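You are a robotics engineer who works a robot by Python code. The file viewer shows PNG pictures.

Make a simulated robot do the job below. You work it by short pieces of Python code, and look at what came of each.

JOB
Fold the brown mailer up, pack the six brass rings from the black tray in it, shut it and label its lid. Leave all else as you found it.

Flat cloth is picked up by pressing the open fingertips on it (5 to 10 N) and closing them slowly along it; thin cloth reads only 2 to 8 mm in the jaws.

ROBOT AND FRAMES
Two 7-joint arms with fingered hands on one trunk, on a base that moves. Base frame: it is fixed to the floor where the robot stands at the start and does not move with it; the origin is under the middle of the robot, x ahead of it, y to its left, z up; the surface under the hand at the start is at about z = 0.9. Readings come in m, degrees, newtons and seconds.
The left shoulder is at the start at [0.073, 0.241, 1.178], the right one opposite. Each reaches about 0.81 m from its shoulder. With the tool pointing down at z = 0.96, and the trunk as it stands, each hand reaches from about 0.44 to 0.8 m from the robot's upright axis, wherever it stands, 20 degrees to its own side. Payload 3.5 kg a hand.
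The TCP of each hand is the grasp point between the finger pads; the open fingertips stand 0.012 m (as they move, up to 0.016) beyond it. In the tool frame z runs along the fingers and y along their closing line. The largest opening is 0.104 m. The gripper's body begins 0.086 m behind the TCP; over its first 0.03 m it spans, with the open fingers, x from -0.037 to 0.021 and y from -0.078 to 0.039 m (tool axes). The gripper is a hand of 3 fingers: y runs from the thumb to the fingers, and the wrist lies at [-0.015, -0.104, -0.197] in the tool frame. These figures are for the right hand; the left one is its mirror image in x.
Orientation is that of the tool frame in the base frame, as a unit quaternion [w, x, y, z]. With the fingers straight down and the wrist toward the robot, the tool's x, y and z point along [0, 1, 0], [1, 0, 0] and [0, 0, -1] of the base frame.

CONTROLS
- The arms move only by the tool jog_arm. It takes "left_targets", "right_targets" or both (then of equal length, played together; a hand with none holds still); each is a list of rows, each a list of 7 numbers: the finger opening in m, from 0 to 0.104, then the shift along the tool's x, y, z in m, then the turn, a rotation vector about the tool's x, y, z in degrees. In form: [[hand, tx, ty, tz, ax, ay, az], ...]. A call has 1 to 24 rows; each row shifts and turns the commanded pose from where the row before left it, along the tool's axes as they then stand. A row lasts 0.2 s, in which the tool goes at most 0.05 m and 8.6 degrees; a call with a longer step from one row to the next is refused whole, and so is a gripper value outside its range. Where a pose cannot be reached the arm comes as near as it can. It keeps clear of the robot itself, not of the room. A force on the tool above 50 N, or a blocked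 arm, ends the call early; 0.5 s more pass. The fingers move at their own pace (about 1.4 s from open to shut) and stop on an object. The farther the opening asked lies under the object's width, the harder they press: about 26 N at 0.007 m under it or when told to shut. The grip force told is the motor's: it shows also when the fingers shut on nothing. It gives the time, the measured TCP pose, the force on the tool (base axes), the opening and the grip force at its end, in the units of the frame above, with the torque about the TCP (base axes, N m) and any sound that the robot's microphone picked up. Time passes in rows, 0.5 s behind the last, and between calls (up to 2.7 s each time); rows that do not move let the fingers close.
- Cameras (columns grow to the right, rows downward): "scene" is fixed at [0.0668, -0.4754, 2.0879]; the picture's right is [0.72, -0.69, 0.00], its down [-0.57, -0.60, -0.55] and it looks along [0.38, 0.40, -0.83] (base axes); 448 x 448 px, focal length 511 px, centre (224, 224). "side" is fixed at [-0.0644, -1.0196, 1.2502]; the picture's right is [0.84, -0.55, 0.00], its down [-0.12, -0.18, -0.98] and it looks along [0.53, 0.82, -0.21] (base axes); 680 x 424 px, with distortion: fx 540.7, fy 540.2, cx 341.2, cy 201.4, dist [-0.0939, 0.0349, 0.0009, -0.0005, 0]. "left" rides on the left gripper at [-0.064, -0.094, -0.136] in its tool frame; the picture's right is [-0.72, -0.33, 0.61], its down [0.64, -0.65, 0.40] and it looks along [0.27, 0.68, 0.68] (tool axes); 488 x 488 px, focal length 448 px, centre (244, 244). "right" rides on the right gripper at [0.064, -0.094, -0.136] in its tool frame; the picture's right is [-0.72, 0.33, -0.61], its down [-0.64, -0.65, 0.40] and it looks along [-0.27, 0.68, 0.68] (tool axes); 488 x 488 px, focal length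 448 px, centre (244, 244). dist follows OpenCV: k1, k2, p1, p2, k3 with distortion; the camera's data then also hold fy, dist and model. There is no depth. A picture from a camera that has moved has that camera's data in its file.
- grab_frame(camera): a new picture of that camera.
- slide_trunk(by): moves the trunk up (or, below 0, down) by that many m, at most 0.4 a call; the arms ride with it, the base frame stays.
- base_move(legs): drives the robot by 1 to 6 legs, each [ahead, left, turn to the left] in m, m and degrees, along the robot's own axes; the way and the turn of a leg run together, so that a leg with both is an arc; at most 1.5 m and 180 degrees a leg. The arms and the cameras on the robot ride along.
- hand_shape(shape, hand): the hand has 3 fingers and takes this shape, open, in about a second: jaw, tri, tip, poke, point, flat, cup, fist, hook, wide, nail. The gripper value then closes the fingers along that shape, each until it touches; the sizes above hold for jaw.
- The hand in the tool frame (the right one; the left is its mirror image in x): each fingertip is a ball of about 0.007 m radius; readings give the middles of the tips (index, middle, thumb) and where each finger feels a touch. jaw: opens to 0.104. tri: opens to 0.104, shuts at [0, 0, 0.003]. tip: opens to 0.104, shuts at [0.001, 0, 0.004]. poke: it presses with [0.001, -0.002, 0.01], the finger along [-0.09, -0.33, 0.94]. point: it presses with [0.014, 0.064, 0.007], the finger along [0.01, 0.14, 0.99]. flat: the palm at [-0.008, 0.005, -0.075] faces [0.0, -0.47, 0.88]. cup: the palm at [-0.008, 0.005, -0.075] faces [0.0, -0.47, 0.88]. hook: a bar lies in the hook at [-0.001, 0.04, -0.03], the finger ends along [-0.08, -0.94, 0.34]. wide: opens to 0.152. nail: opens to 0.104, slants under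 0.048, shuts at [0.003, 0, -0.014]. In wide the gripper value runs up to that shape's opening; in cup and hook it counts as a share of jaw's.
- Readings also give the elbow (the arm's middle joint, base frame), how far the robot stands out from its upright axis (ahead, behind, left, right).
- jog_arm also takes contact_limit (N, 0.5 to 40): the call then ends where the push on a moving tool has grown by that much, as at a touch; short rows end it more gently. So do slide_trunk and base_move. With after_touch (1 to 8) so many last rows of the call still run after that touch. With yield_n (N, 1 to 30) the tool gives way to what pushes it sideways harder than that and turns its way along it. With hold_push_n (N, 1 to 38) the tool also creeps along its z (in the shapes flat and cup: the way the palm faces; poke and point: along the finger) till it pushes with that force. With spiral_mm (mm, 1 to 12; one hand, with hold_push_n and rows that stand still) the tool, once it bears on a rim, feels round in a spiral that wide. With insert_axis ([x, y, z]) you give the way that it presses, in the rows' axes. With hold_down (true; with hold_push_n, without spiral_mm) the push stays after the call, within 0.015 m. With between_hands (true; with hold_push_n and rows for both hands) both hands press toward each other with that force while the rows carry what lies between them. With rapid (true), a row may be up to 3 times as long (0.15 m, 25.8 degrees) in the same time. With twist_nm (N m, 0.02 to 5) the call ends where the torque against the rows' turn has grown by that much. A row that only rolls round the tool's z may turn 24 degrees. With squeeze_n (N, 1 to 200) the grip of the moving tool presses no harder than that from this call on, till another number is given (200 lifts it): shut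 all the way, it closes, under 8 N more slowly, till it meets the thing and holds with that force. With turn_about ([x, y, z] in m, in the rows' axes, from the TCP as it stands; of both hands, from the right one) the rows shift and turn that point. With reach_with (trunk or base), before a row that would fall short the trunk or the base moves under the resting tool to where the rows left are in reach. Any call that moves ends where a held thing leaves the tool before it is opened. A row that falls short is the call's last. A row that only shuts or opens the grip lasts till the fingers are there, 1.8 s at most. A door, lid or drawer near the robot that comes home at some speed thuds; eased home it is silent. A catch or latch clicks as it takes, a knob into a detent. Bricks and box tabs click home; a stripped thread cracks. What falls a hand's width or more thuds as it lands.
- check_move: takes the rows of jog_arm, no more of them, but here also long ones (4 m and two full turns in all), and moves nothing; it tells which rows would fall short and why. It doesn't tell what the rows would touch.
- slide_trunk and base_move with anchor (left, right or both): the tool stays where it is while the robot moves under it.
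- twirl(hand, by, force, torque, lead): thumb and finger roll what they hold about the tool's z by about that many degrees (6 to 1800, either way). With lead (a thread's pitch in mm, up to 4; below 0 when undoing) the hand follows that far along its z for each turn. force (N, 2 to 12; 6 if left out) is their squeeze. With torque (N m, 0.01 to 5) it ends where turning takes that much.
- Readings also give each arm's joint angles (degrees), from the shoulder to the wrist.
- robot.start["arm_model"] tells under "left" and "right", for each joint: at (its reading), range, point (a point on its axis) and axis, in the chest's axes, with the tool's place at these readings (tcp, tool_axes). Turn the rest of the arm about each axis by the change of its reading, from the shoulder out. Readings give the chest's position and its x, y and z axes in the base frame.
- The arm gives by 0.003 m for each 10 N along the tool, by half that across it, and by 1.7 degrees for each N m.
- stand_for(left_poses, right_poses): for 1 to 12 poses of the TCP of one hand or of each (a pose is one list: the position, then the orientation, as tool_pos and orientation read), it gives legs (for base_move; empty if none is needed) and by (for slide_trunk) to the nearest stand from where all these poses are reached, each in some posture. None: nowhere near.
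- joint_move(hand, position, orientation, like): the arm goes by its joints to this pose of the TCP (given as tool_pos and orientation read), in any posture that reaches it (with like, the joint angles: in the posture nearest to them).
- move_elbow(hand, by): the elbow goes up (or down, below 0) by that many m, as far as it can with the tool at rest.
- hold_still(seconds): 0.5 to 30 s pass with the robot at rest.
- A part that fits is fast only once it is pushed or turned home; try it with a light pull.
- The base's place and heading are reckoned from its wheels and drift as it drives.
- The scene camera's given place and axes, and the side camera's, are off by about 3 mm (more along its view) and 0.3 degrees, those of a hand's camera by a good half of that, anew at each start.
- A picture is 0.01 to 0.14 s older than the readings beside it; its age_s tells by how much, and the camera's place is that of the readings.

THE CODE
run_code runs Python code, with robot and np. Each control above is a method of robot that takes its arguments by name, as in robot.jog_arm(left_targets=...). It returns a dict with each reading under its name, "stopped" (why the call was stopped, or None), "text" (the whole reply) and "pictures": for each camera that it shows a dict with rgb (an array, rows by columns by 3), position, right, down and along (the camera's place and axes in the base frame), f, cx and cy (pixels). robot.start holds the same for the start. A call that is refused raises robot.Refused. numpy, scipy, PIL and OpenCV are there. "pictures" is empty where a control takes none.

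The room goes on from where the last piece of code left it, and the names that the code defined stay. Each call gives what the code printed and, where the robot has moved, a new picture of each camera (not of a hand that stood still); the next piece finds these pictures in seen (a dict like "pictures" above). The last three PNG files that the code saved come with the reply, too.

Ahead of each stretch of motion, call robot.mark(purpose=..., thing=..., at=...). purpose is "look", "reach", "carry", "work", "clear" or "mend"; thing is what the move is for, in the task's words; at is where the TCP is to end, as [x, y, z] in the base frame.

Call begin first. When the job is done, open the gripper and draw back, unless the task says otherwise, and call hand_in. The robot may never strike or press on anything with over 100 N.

Request:
begin()

```text
The code runs in /workdir/runs/start0.
time_s: 0.0
left_tool_pos: [0.3456, 0.4754, 1.099]
left_orientation: [0.0, 0.707, 0.707, 0.0]
left_wrist_force: [0.9, 0.5, 0.9]
left_torque: [0.0, 0.01, 0.02]
left_gripper_width: 0.1036
left_finger_force: 0.0
left_shape: jaw
left_fingertips: [[-0.0062, 0.0586, 0.0032], [0.0105, 0.0592, 0.004], [0.0002, -0.0587, 0.0023]]
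left_joint angles: [-0.3, 65.7, 57.4, 124.1, 80.8, -106.5, 13.5]
left_elbow: [0.0725, 0.5236, 1.0754]
right_tool_pos: [0.4672, 0.0724, 1.0233]
right_orientation: [0.0, 0.707, 0.707, 0.001]
right_wrist_force: [0.0, 0.2, -1.2]
right_torque: [-0.03, 0.01, -0.02]
right_gripper_width: 0.1035
right_finger_force: 0.1
right_shape: jaw
right_fingertips: [[0.006, 0.0577, 0.0031], [-0.0102, 0.0584, 0.0041], [0.0, -0.0588, 0.0027]]
right_joint angles: [92.6, 0.4, -76.5, 100.0, -131.9, 106.4, -92.1]
right_elbow: [0.3721, -0.2166, 1.1544]
trunk travel left (down, up): [-0.275, 0.479]
robot x, y, heading: [-0.0006, -0.0002, -0.1]
stands out: [0.543, 0.24, 0.589, 0.298]
chest position: [0.0538, 0.0001, 1.1812]
chest axes: [[0.989, 0.0, -0.1482], [0.0, 1.0, 0.0], [0.1482, 0.0, 0.989]]
at 0 s; pictures: scene, right, left, side
```

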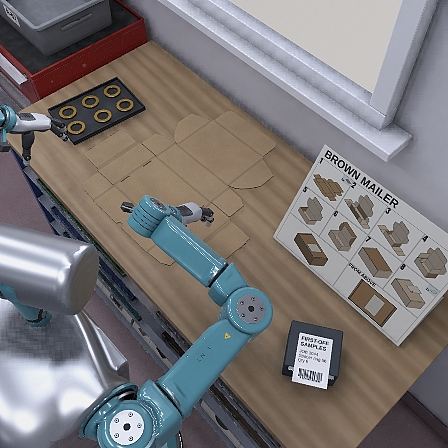

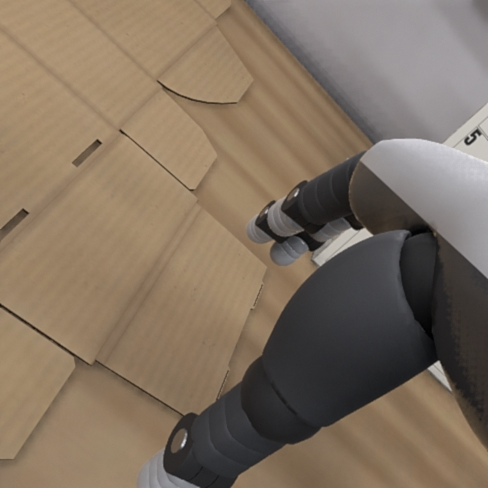

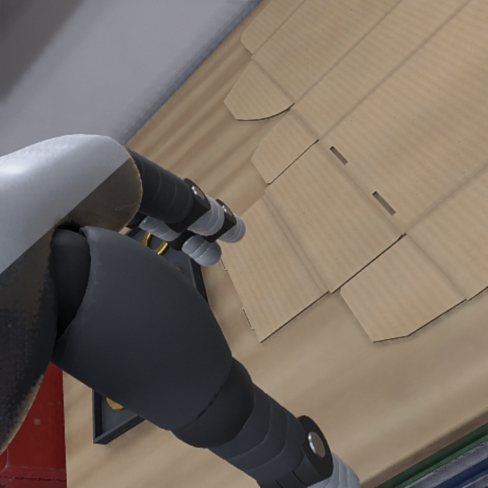

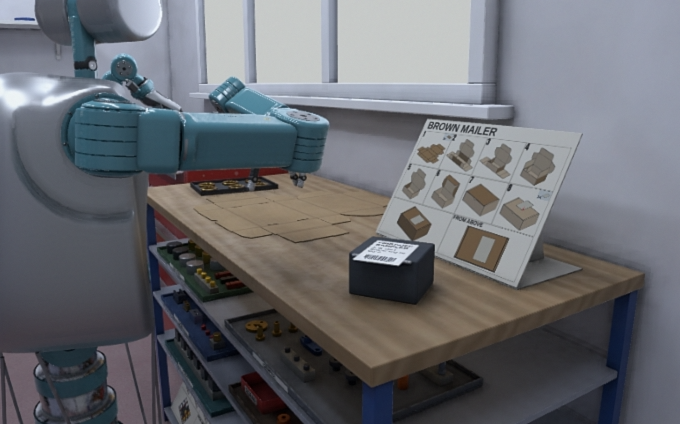

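```python
import numpy as np, cv2, json
from PIL import Image
print(robot.start.keys())
P=robot.start['pictures']
for k,v in P.items():
    print(k,{a:(b if a!='rgb' else b.shape) for a,b in v.items()})
print(json.dumps(robot.start['arm_model'],default=lambda o:np.asarray(o).tolist()))
def crop(pic,x0,y0,x1,y1,s,name):
    im=pic['rgb'] if isinstance(pic,dict) else pic
    c=im[y0:y1,x0:x1]
    c=cv2.resize(c,None,fx=s,fy=s,interpolation=cv2.INTER_CUBIC)
    Image.fromarray(c).save(name)
crop(P['scene'],260,130,448,400,5,'a.png')
crop(P['side'],340,105,600,310,5,'b.png')
crop(P['scene'],30,60,300,300,4,'c.png')
```

```text
dict_keys(['stopped', 'text', 'time_s', 'left_tool_pos', 'left_orientation', 'left_wrist_force', 'left_torque', 'left_gripper_width', 'left_finger_force', 'left_shape', 'left_fingertips', 'left_joint angles', 'left_elbow', 'right_tool_pos', 'right_orientation', 'right_wrist_force', 'right_torque', 'right_gripper_width', 'right_finger_force', 'right_shape', 'right_fingertips', 'right_joint angles', 'right_elbow', 'trunk travel left (down, up)', 'robot x, y, heading', 'stands out', 'chest position', 'chest axes', 'pictures', 'arm_model'])
scene {'position': array([ 0.0668, -0.4754,  2.0879]), 'right': array([ 0.7234, -0.6904,  0.    ]), 'down': array([-0.5747, -0.6022, -0.5541]), 'along': array([ 0.3826,  0.4009, -0.8324]), 'f': 510.8, 'cx': 224.0, 'cy': 224.0, 'age_s': 0.134, 'rgb': (448, 448, 3)}
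right {'position': array([0.372 , 0.1342, 1.1592]), 'right': array([ 0.3266, -0.7197,  0.6128]), 'down': array([-0.6521, -0.6408, -0.4051]), 'along': array([ 0.6842, -0.2673, -0.6786]), 'f': 447.7, 'cx': 244.0, 'cy': 244.0, 'age_s': 0.13, 'rgb': (488, 488, 3)}
left {'position': array([0.2518, 0.4114, 1.2325]), 'right': array([-0.3269, -0.7183, -0.6142]), 'down': array([-0.6524,  0.6418, -0.4033]), 'along': array([ 0.6838,  0.2689, -0.6783]), 'f': 447.7, 'cx': 244.0, 'cy': 244.0, 'age_s': 0.114, 'rgb': (488, 488, 3)}
side {'position': array([-0.0644, -1.0196,  1.2502]), 'right': array([ 0.837 , -0.5472,  0.    ]), 'down': array([-0.1168, -0.1787, -0.9769]), 'along': array([ 0.5346,  0.8177, -0.2135]), 'f': 540.7, 'cx': 341.2, 'cy': 201.4, 'fy': 540.2, 'dist': array([-0.0939,  0.0349,  0.0009, -0.0005,  0.    ]), 'model': 'radial', 'age_s': 0.136, 'rgb': (424, 680, 3)}
{"left": {"at": [-0.3, 65.7, 57.45, 124.08, 80.78, -106.52, 13.47], "range": [[-66.0, 170.0], [-23.0, 147.0], [-147.0, 147.0], [2.0, 144.0], [-164.0, 164.0], [-115.0, 115.0], [-172.0, 172.0]], "point": [[0.02, 0.1735, 0.0], [0.02, 0.2405, 0.0], [0.0198, 0.323, -0.0372], [0.0349, 0.5254, -0.1021], [0.0837, 0.5327, -0.0226], [0.1689, 0.4904, 0.1411], [0.2082, 0.4904, 0.1025]], "axis": [[0.0, -1.0, 0.0], [1.0, 0.0, -0.0053], [0.0022, -0.9114, 0.4116], [0.8403, -0.2215, -0.4948], [-0.4502, 0.2234, -0.8645], [-0.1635, -0.9725, -0.1661], [-0.7135, 0.0003, 0.7006]], "slides": [false, false, false, false, false, false, false], "tcp": [0.3015, 0.4753, -0.0385], "tool_axes": [[0.0003, 1.0, -0.0001], [0.989, -0.0003, 0.1482], [0.1482, -0.0002, -0.989]]}, "right": {"at": [92.64, 0.44, -76.45, 99.98, -131.94, 106.4, -92.09], "range": [[-66.0, 170.0], [-23.0, 147.0], [-147.0, 147.0], [2.0, 144.0], [-164.0, 164.0], [-115.0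, 115.0], [-172.0, 172.0]], "point": [[0.02, -0.1735, 0.0], [0.02, -0.2405, 0.0], [0.1104, -0.2412, 0.0042], [0.3212, -0.2149, 0.0206], [0.3337, -0.1248, 0.043], [0.3003, 0.0567, 0.0851], [0.3395, 0.0566, 0.0466]], "axis": [[0.0, -1.0, 0.0], [0.0461, 0.0, -0.9989], [0.9989, -0.0076, 0.0461], [-0.0466, -0.2342, 0.9711], [-0.1765, 0.9587, 0.2228], [-0.7002, 0.0367, -0.713], [0.7134, -0.0002, -0.7007]], "slides": [false, false, false, false, false, false, false], "tcp": [0.4328, 0.0717, -0.0945], "tool_axes": [[0.0004, 1.0, 0.0], [0.989, -0.0004, 0.1481], [0.1481, 0.0, -0.989]]}}
at 0 s; pictures: a.png, b.png, c.png
```

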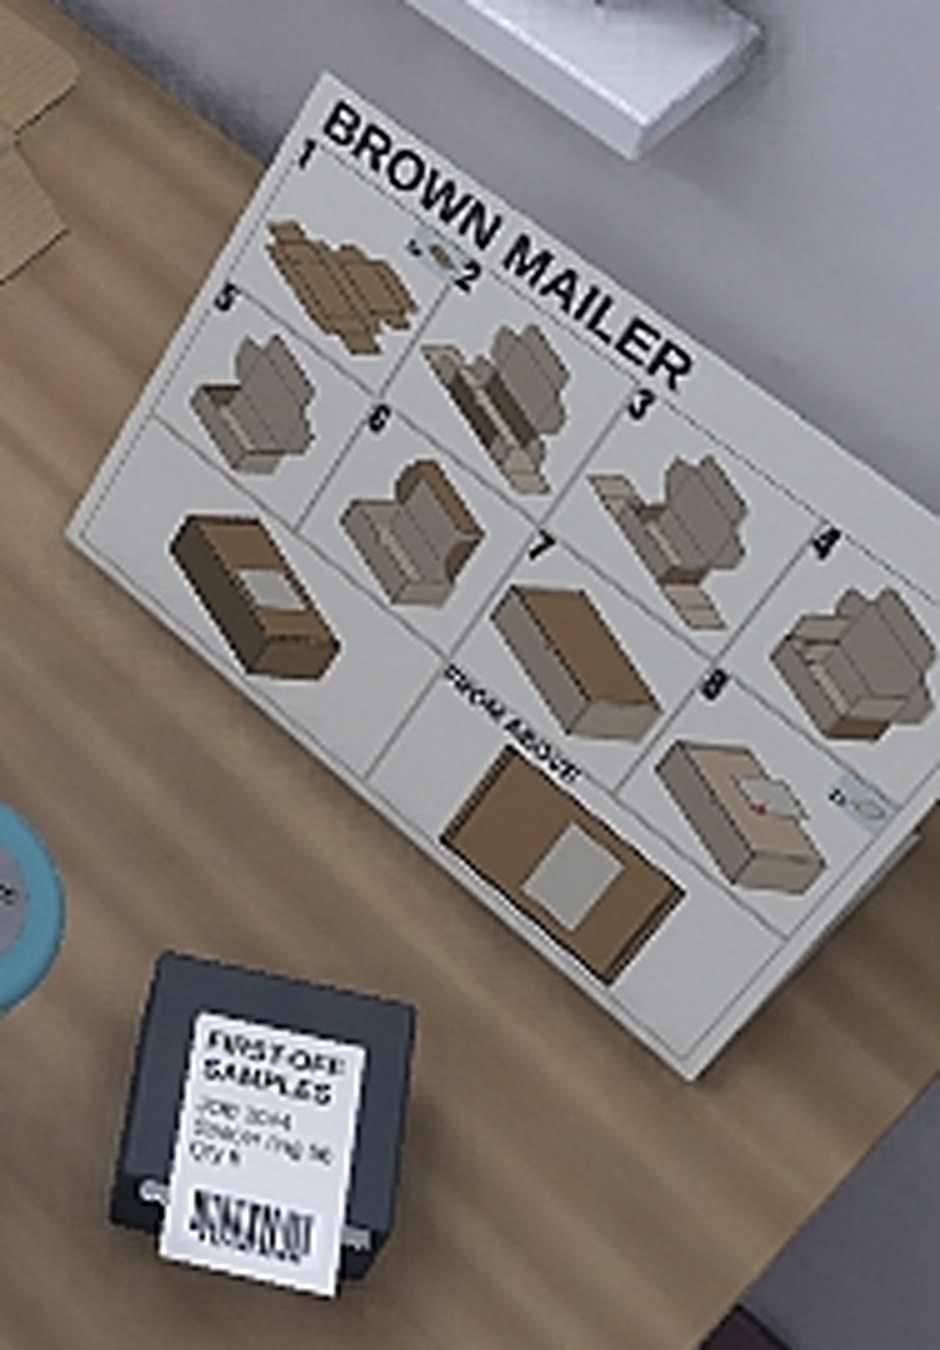

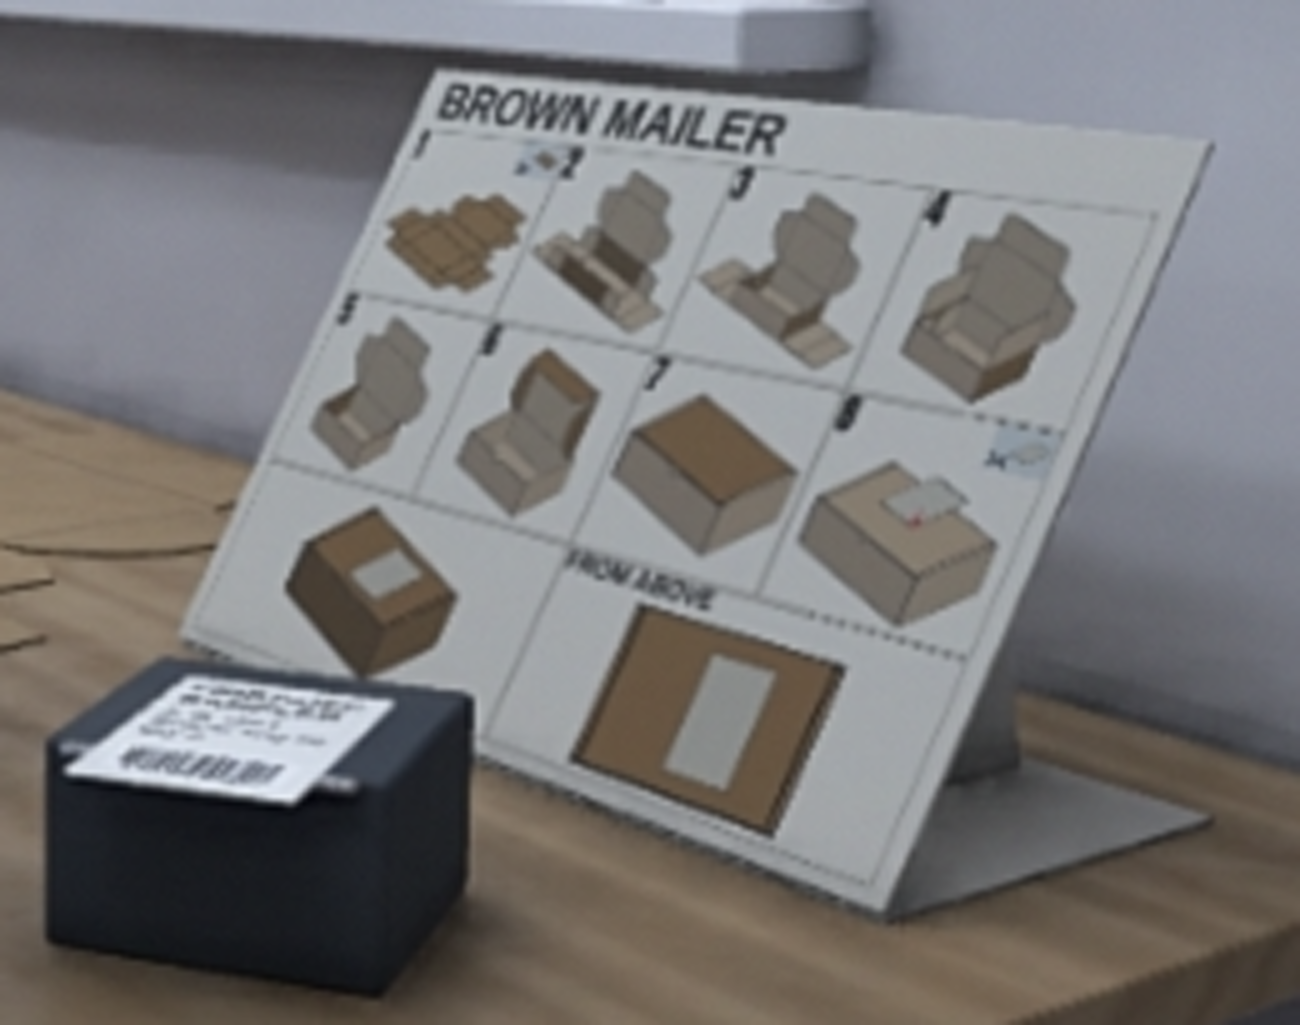

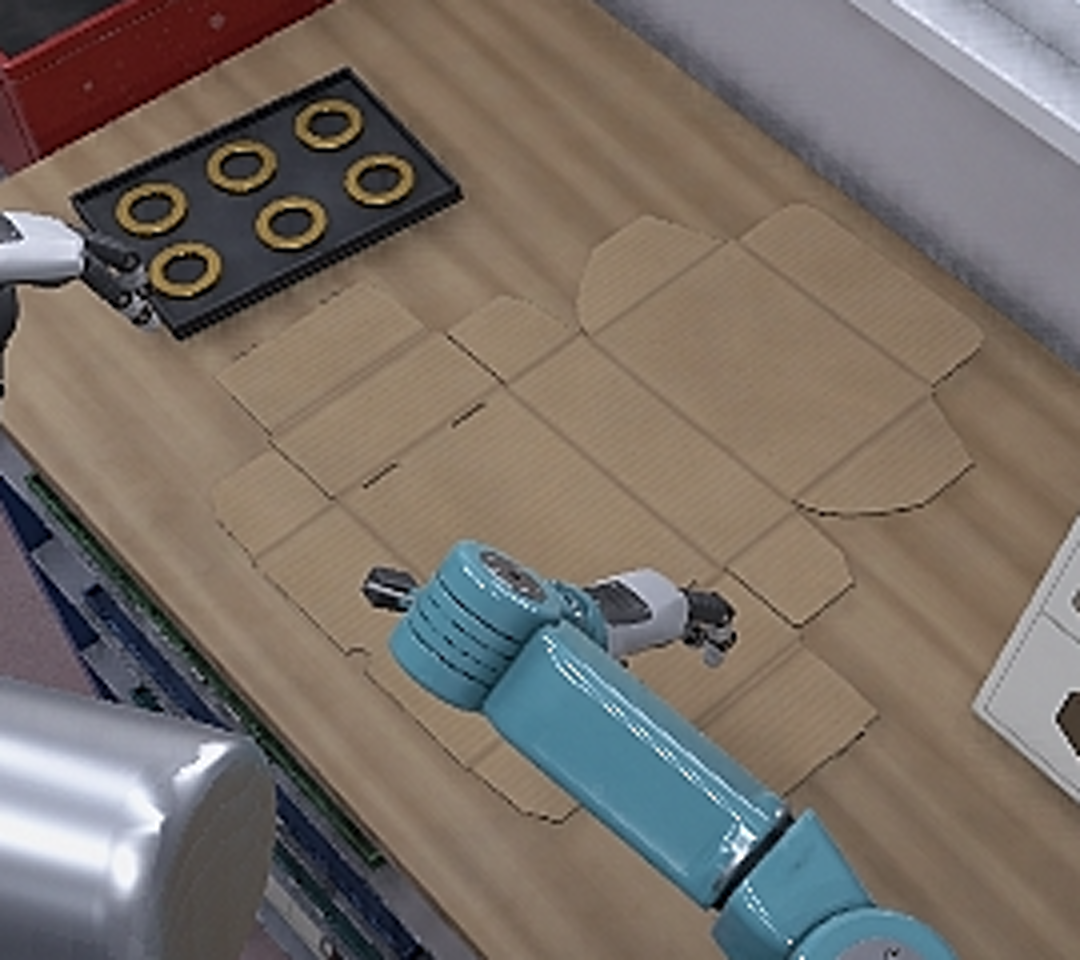

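```python
import time
def avg_frames(cam,n=6):
    ims=[];p=None
    for i in range(n):
        r=robot.grab_frame(camera=cam)
        p=r['pictures'][cam] if 'pictures' in r else r
        ims.append(p['rgb'].astype(np.float32))
    p=dict(p); p['rgb']=np.clip(np.mean(ims,0),0,255).astype(np.uint8)
    return p
r=robot.grab_frame(camera='scene'); print(r.keys(), r['text'])
def proj(p,X):
    X=np.asarray(X,float); d=X-p['position']
    x=d@p['right']; y=d@p['down']; z=d@p['along']
    x=x/z; y=y/z
    if 'dist' in p:
        k1,k2,p1,p2,k3=p['dist']; r2=x*x+y*y
        rad=1+k1*r2+k2*r2*r2+k3*r2**3
        x,y=x*rad+2*p1*x*y+p2*(r2+2*x*x), y*rad+p1*(r2+2*y*y)+2*p2*x*y
    return np.stack([p['cx']+p['f']*x,p['cy']+p.get('fy',p['f'])*y],-1)
def ray(p,u,v):
    if 'dist' in p:
        K=np.array([[p['f'],0,p['cx']],[0,p.get('fy',p['f']),p['cy']],[0,0,1]])
        x,y=cv2.undistortPoints(np.array([[[u,v]]],float),K,np.array(p['dist']))[0,0]
    else:
        x=(u-p['cx'])/p['f']; y=(v-p['cy'])/p['f']
    d=p['along']+x*p['right']+y*p['down']
    return d/np.linalg.norm(d)
def onz(p,u,v,z):
    d=ray(p,u,v); return p['position']+d*(z-p['position'][2])/d[2]
def tri(*obs):
    A=np.zeros((3,3));b=np.zeros(3)
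    for p,u,v in obs:
        d=ray(p,u,v);M=np.eye(3)-np.outer(d,d);A+=M;b+=M@p['position']
    X=np.linalg.solve(A,b)
    return X,[np.round(proj(p,X)-[u,v],1) for p,u,v in obs]
def ortho(p,x0,x1,y0,y1,z,res=0.0006,grid=0.05,name=None):
    # picture: up = +x, left = +y
    xs=np.arange(x1,x0,-res); ys=np.arange(y1,y0,-res)
    Y,X=np.meshgrid(ys,xs)
    W=np.stack([X,Y,np.full_like(X,z)],-1)
    uv=(proj(p,W)-0.5).astype(np.float32)
    im=cv2.remap(p['rgb'],uv[...,0],uv[...,1],cv2.INTER_CUBIC)
    im[((W-p['position'])@p['along'])<=0]=0
    im=np.ascontiguousarray(im)
    if grid:
        for x in np.arange(np.ceil(x0/grid)*grid,x1,grid):
            r_=int(round((x1-x)/res)); cv2.putText(im,'%.2f'%x,(2,r_-2),0,0.45,(0,0,255),1)
            for y in np.arange(np.ceil(y0/grid)*grid,y1,grid):
                c=int(round((y1-y)/res)); cv2.drawMarker(im,(c,r_),(0,0,255),cv2.MARKER_CROSS,6,1)
        for y in np.arange(np.ceil(y0/grid)*grid,y1,grid):
            c=int(round((y1-y)/res)); cv2.putText(im,'%.2f'%y,(c-15,12),0,0.45,(0,0,255),1)
    if name: Image.fromarray(im).save(name)
    return im
S0={c:avg_frames(c) for c in ['scene','side','left','right']}
ortho(S0['scene'],0.28,0.88,-0.15,0.68,0.9,0.0007,name='a.png')
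ortho(S0['left'],0.28,0.88,-0.0,0.68,0.9,0.0006,name='b.png')
ortho(S0['right'],0.28,0.88,-0.15,0.45,0.9,0.0006,name='c.png')
```

```text
dict_keys(['stopped', 'text', 'taken', 'pictures']) taken
at 0 s; pictures: a.png, b.png, c.png
```

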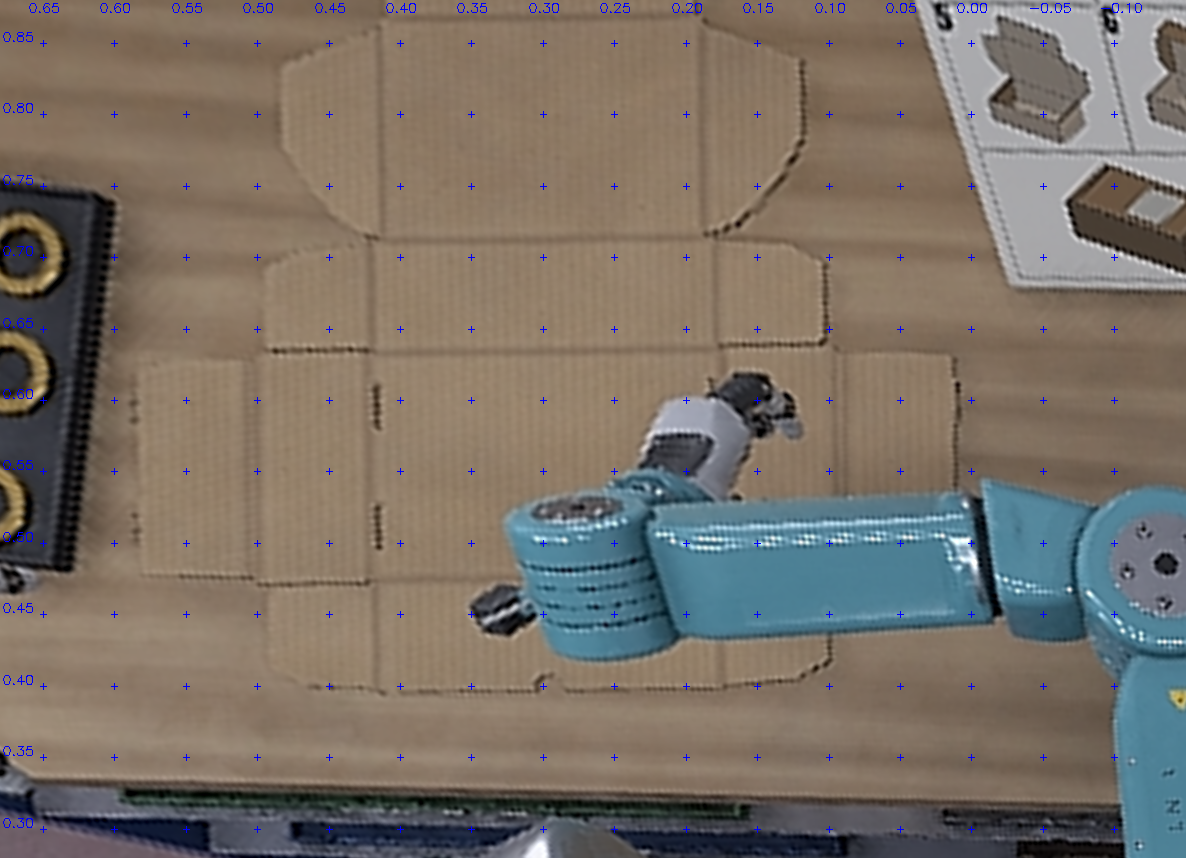

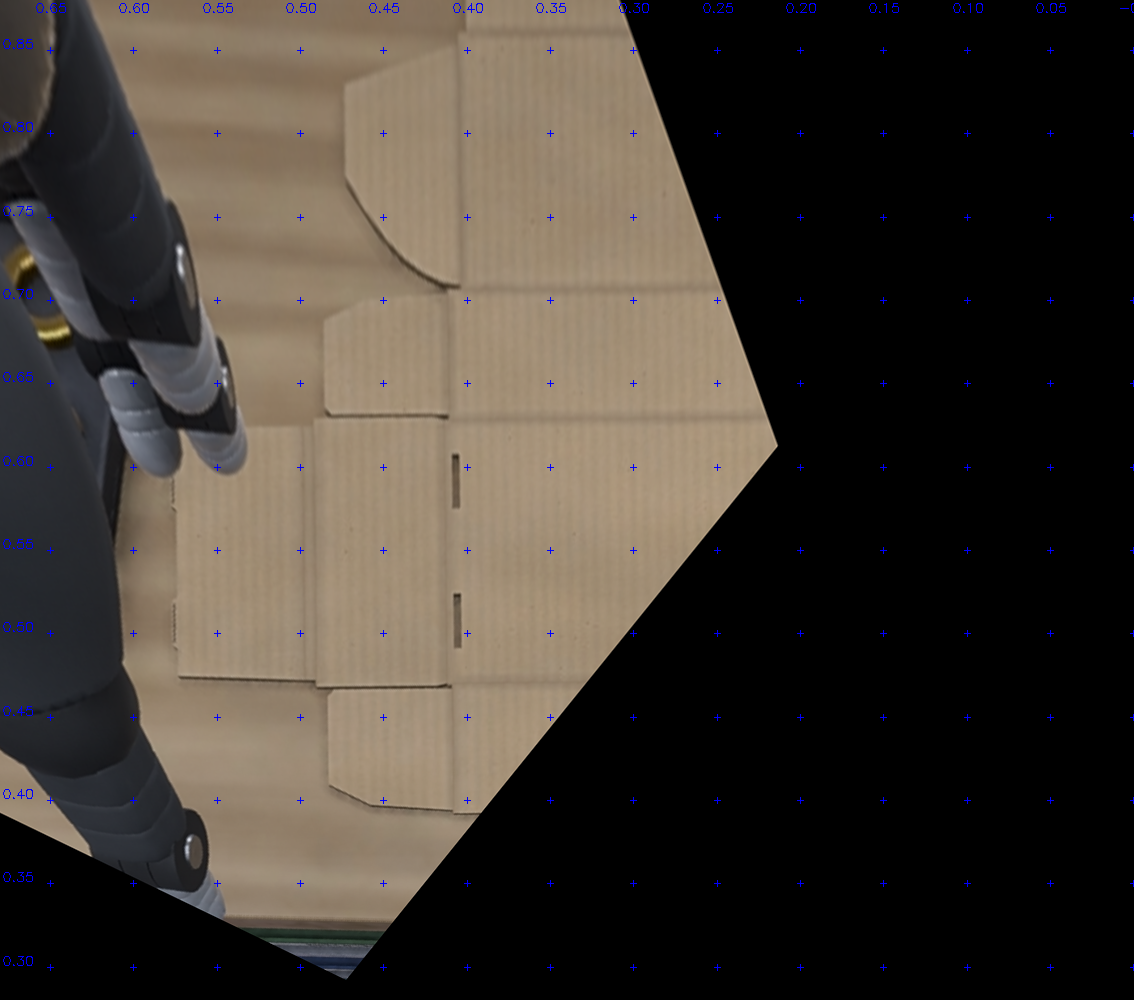

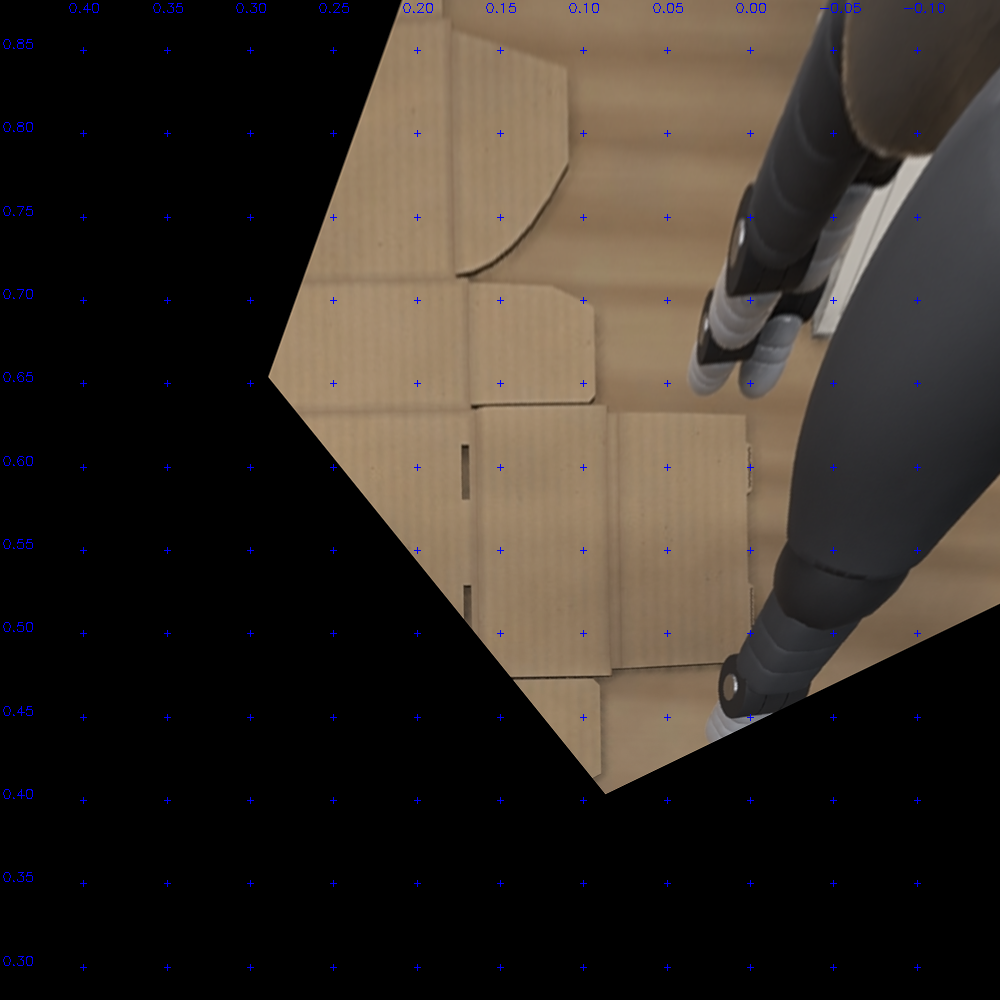

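```python
sc=S0['scene']; sd=S0['side']
# card corners
cs=[(260+326/5,130+70/5),None,(260+692/5,130+1082/5),(260+66/5,130+538/5)]
cd=[(340+435/5,105+68/5),(340+1212/5,105+142/5),(340+888/5,105+918/5),(340+181/5,105+638/5)]
C=[None]*4
for i in (0,2,3):
    C[i],e=tri((sc,*cs[i]),(sd,*cd[i])); print(C[i],e)
C[1]=C[0]+C[2]-C[3]
def rect(p,C,W,H,name=None):
    u,v=np.meshgrid(np.linspace(0,1,W),np.linspace(0,1,H))
    X=C[0]+u[...,None]*(C[1]-C[0])+v[...,None]*(C[3]-C[0])
    uv=(proj(p,X)-0.5).astype(np.float32)
    im=cv2.remap(p['rgb'],uv[...,0],uv[...,1],cv2.INTER_LANCZOS4)
    if name: Image.fromarray(im).save(name)
    return im
print(np.linalg.norm(C[1]-C[0]),np.linalg.norm(C[3]-C[0]))
rect(sc,C,1400,1000,'a.png');rect(sd,C,1400,1000,'b.png')
crop(sd,180,150,400,260,6,'c.png')
```

```text
[ 0.82726199 -0.03357567  1.16811365] [array([ 0.3, -0.1]), array([-0.3,  0.1])]
[ 0.67317091 -0.45112605  0.90148584] [array([ 0.9, -0.1]), array([-1.2,  0.3])]
[ 0.67870293 -0.03144944  0.9045813 ] [array([ 0.6, -0.2]), array([-0.7,  0.1])]
0.41972448216338953 0.3025287053699923
at 0 s; pictures: a.png, b.png, c.png
```

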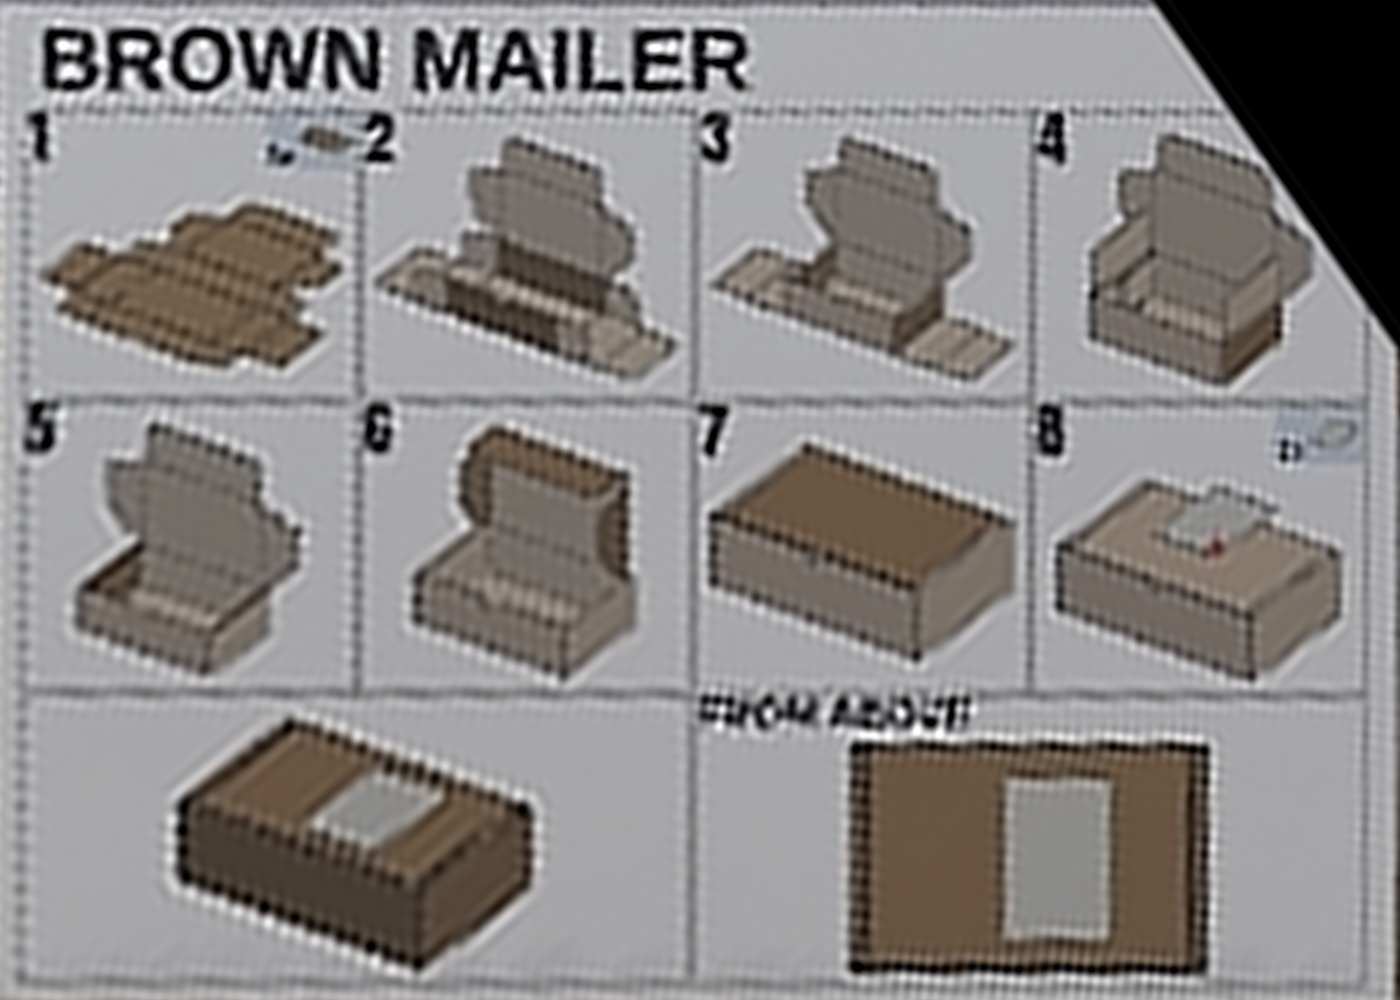

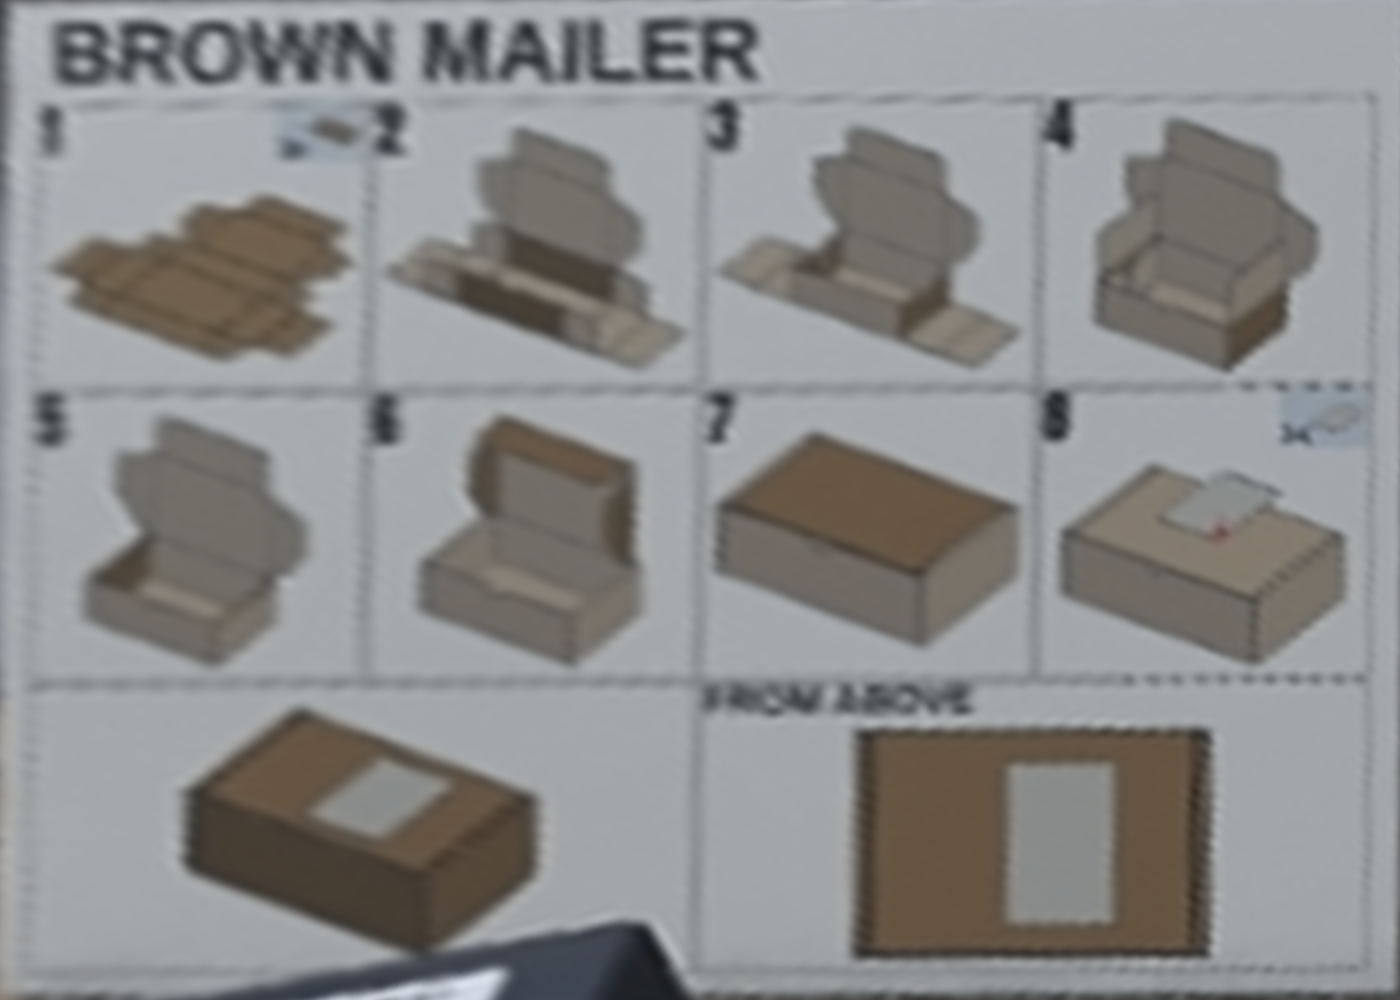

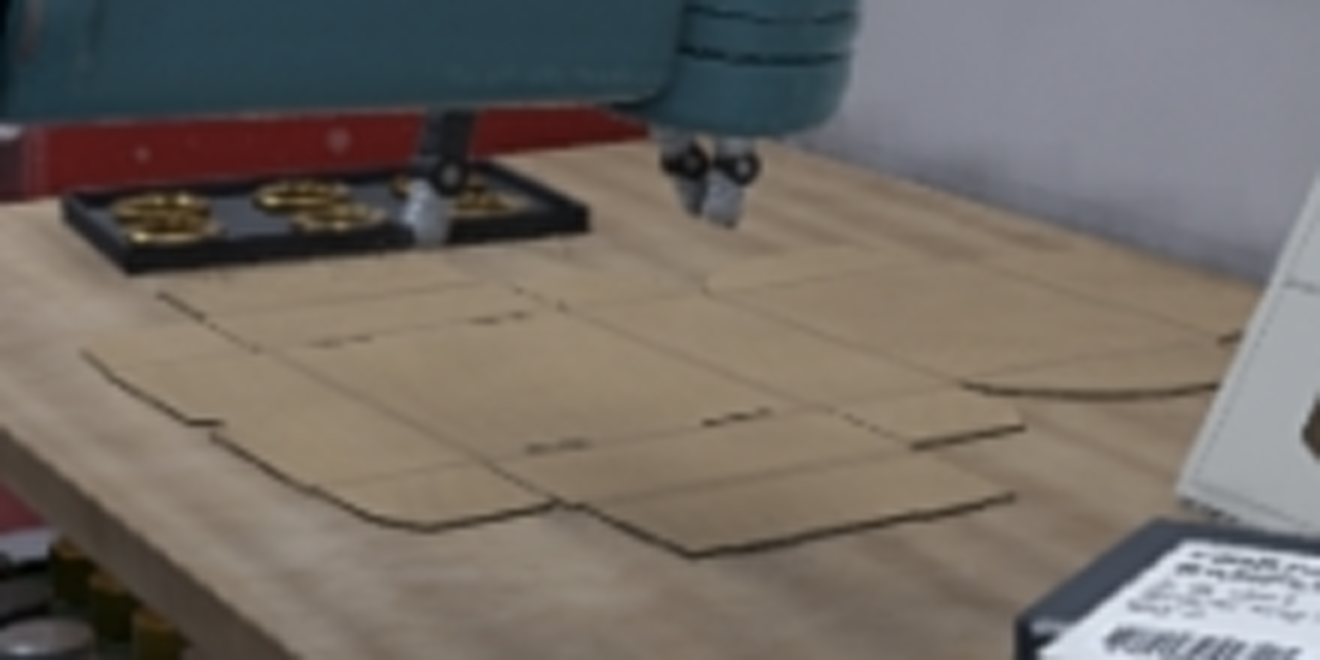

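```python
def gcrop(pic,x0,y0,x1,y1,s,name,step=20,pts=None):
    im=pic['rgb'] if isinstance(pic,dict) else pic
    x0=max(x0,0);y0=max(y0,0)
    c=np.ascontiguousarray(cv2.resize(im[y0:y1,x0:x1],None,fx=s,fy=s,interpolation=cv2.INTER_CUBIC))
    if step:
        for x in range((x0//step+1)*step,x1,step):
            cv2.line(c,(int((x-x0)*s),0),(int((x-x0)*s),8),(0,0,255),1); cv2.putText(c,str(x),(int((x-x0)*s)-12,20),0,0.4,(0,0,255),1)
        for y in range((y0//step+1)*step,y1,step):
            cv2.line(c,(0,int((y-y0)*s)),(8,int((y-y0)*s)),(0,0,255),1); cv2.putText(c,str(y),(10,int((y-y0)*s)+4),0,0.4,(0,0,255),1)
    if pts is not None:
        for u,v in pts: cv2.drawMarker(c,(int((u-x0)*s),int((v-y0)*s)),(255,0,0),cv2.MARKER_CROSS,8,1)
    if name: Image.fromarray(c).save(name)
    return c
gcrop(S0['left'],200,0,488,360,4,'a.png')
gcrop(S0['right'],0,0,300,488,3,'b.png')
gcrop(S0['scene'],70,100,290,280,6,'c.png')
```

```text
at 0 s; pictures: a.png, b.png, c.png
```

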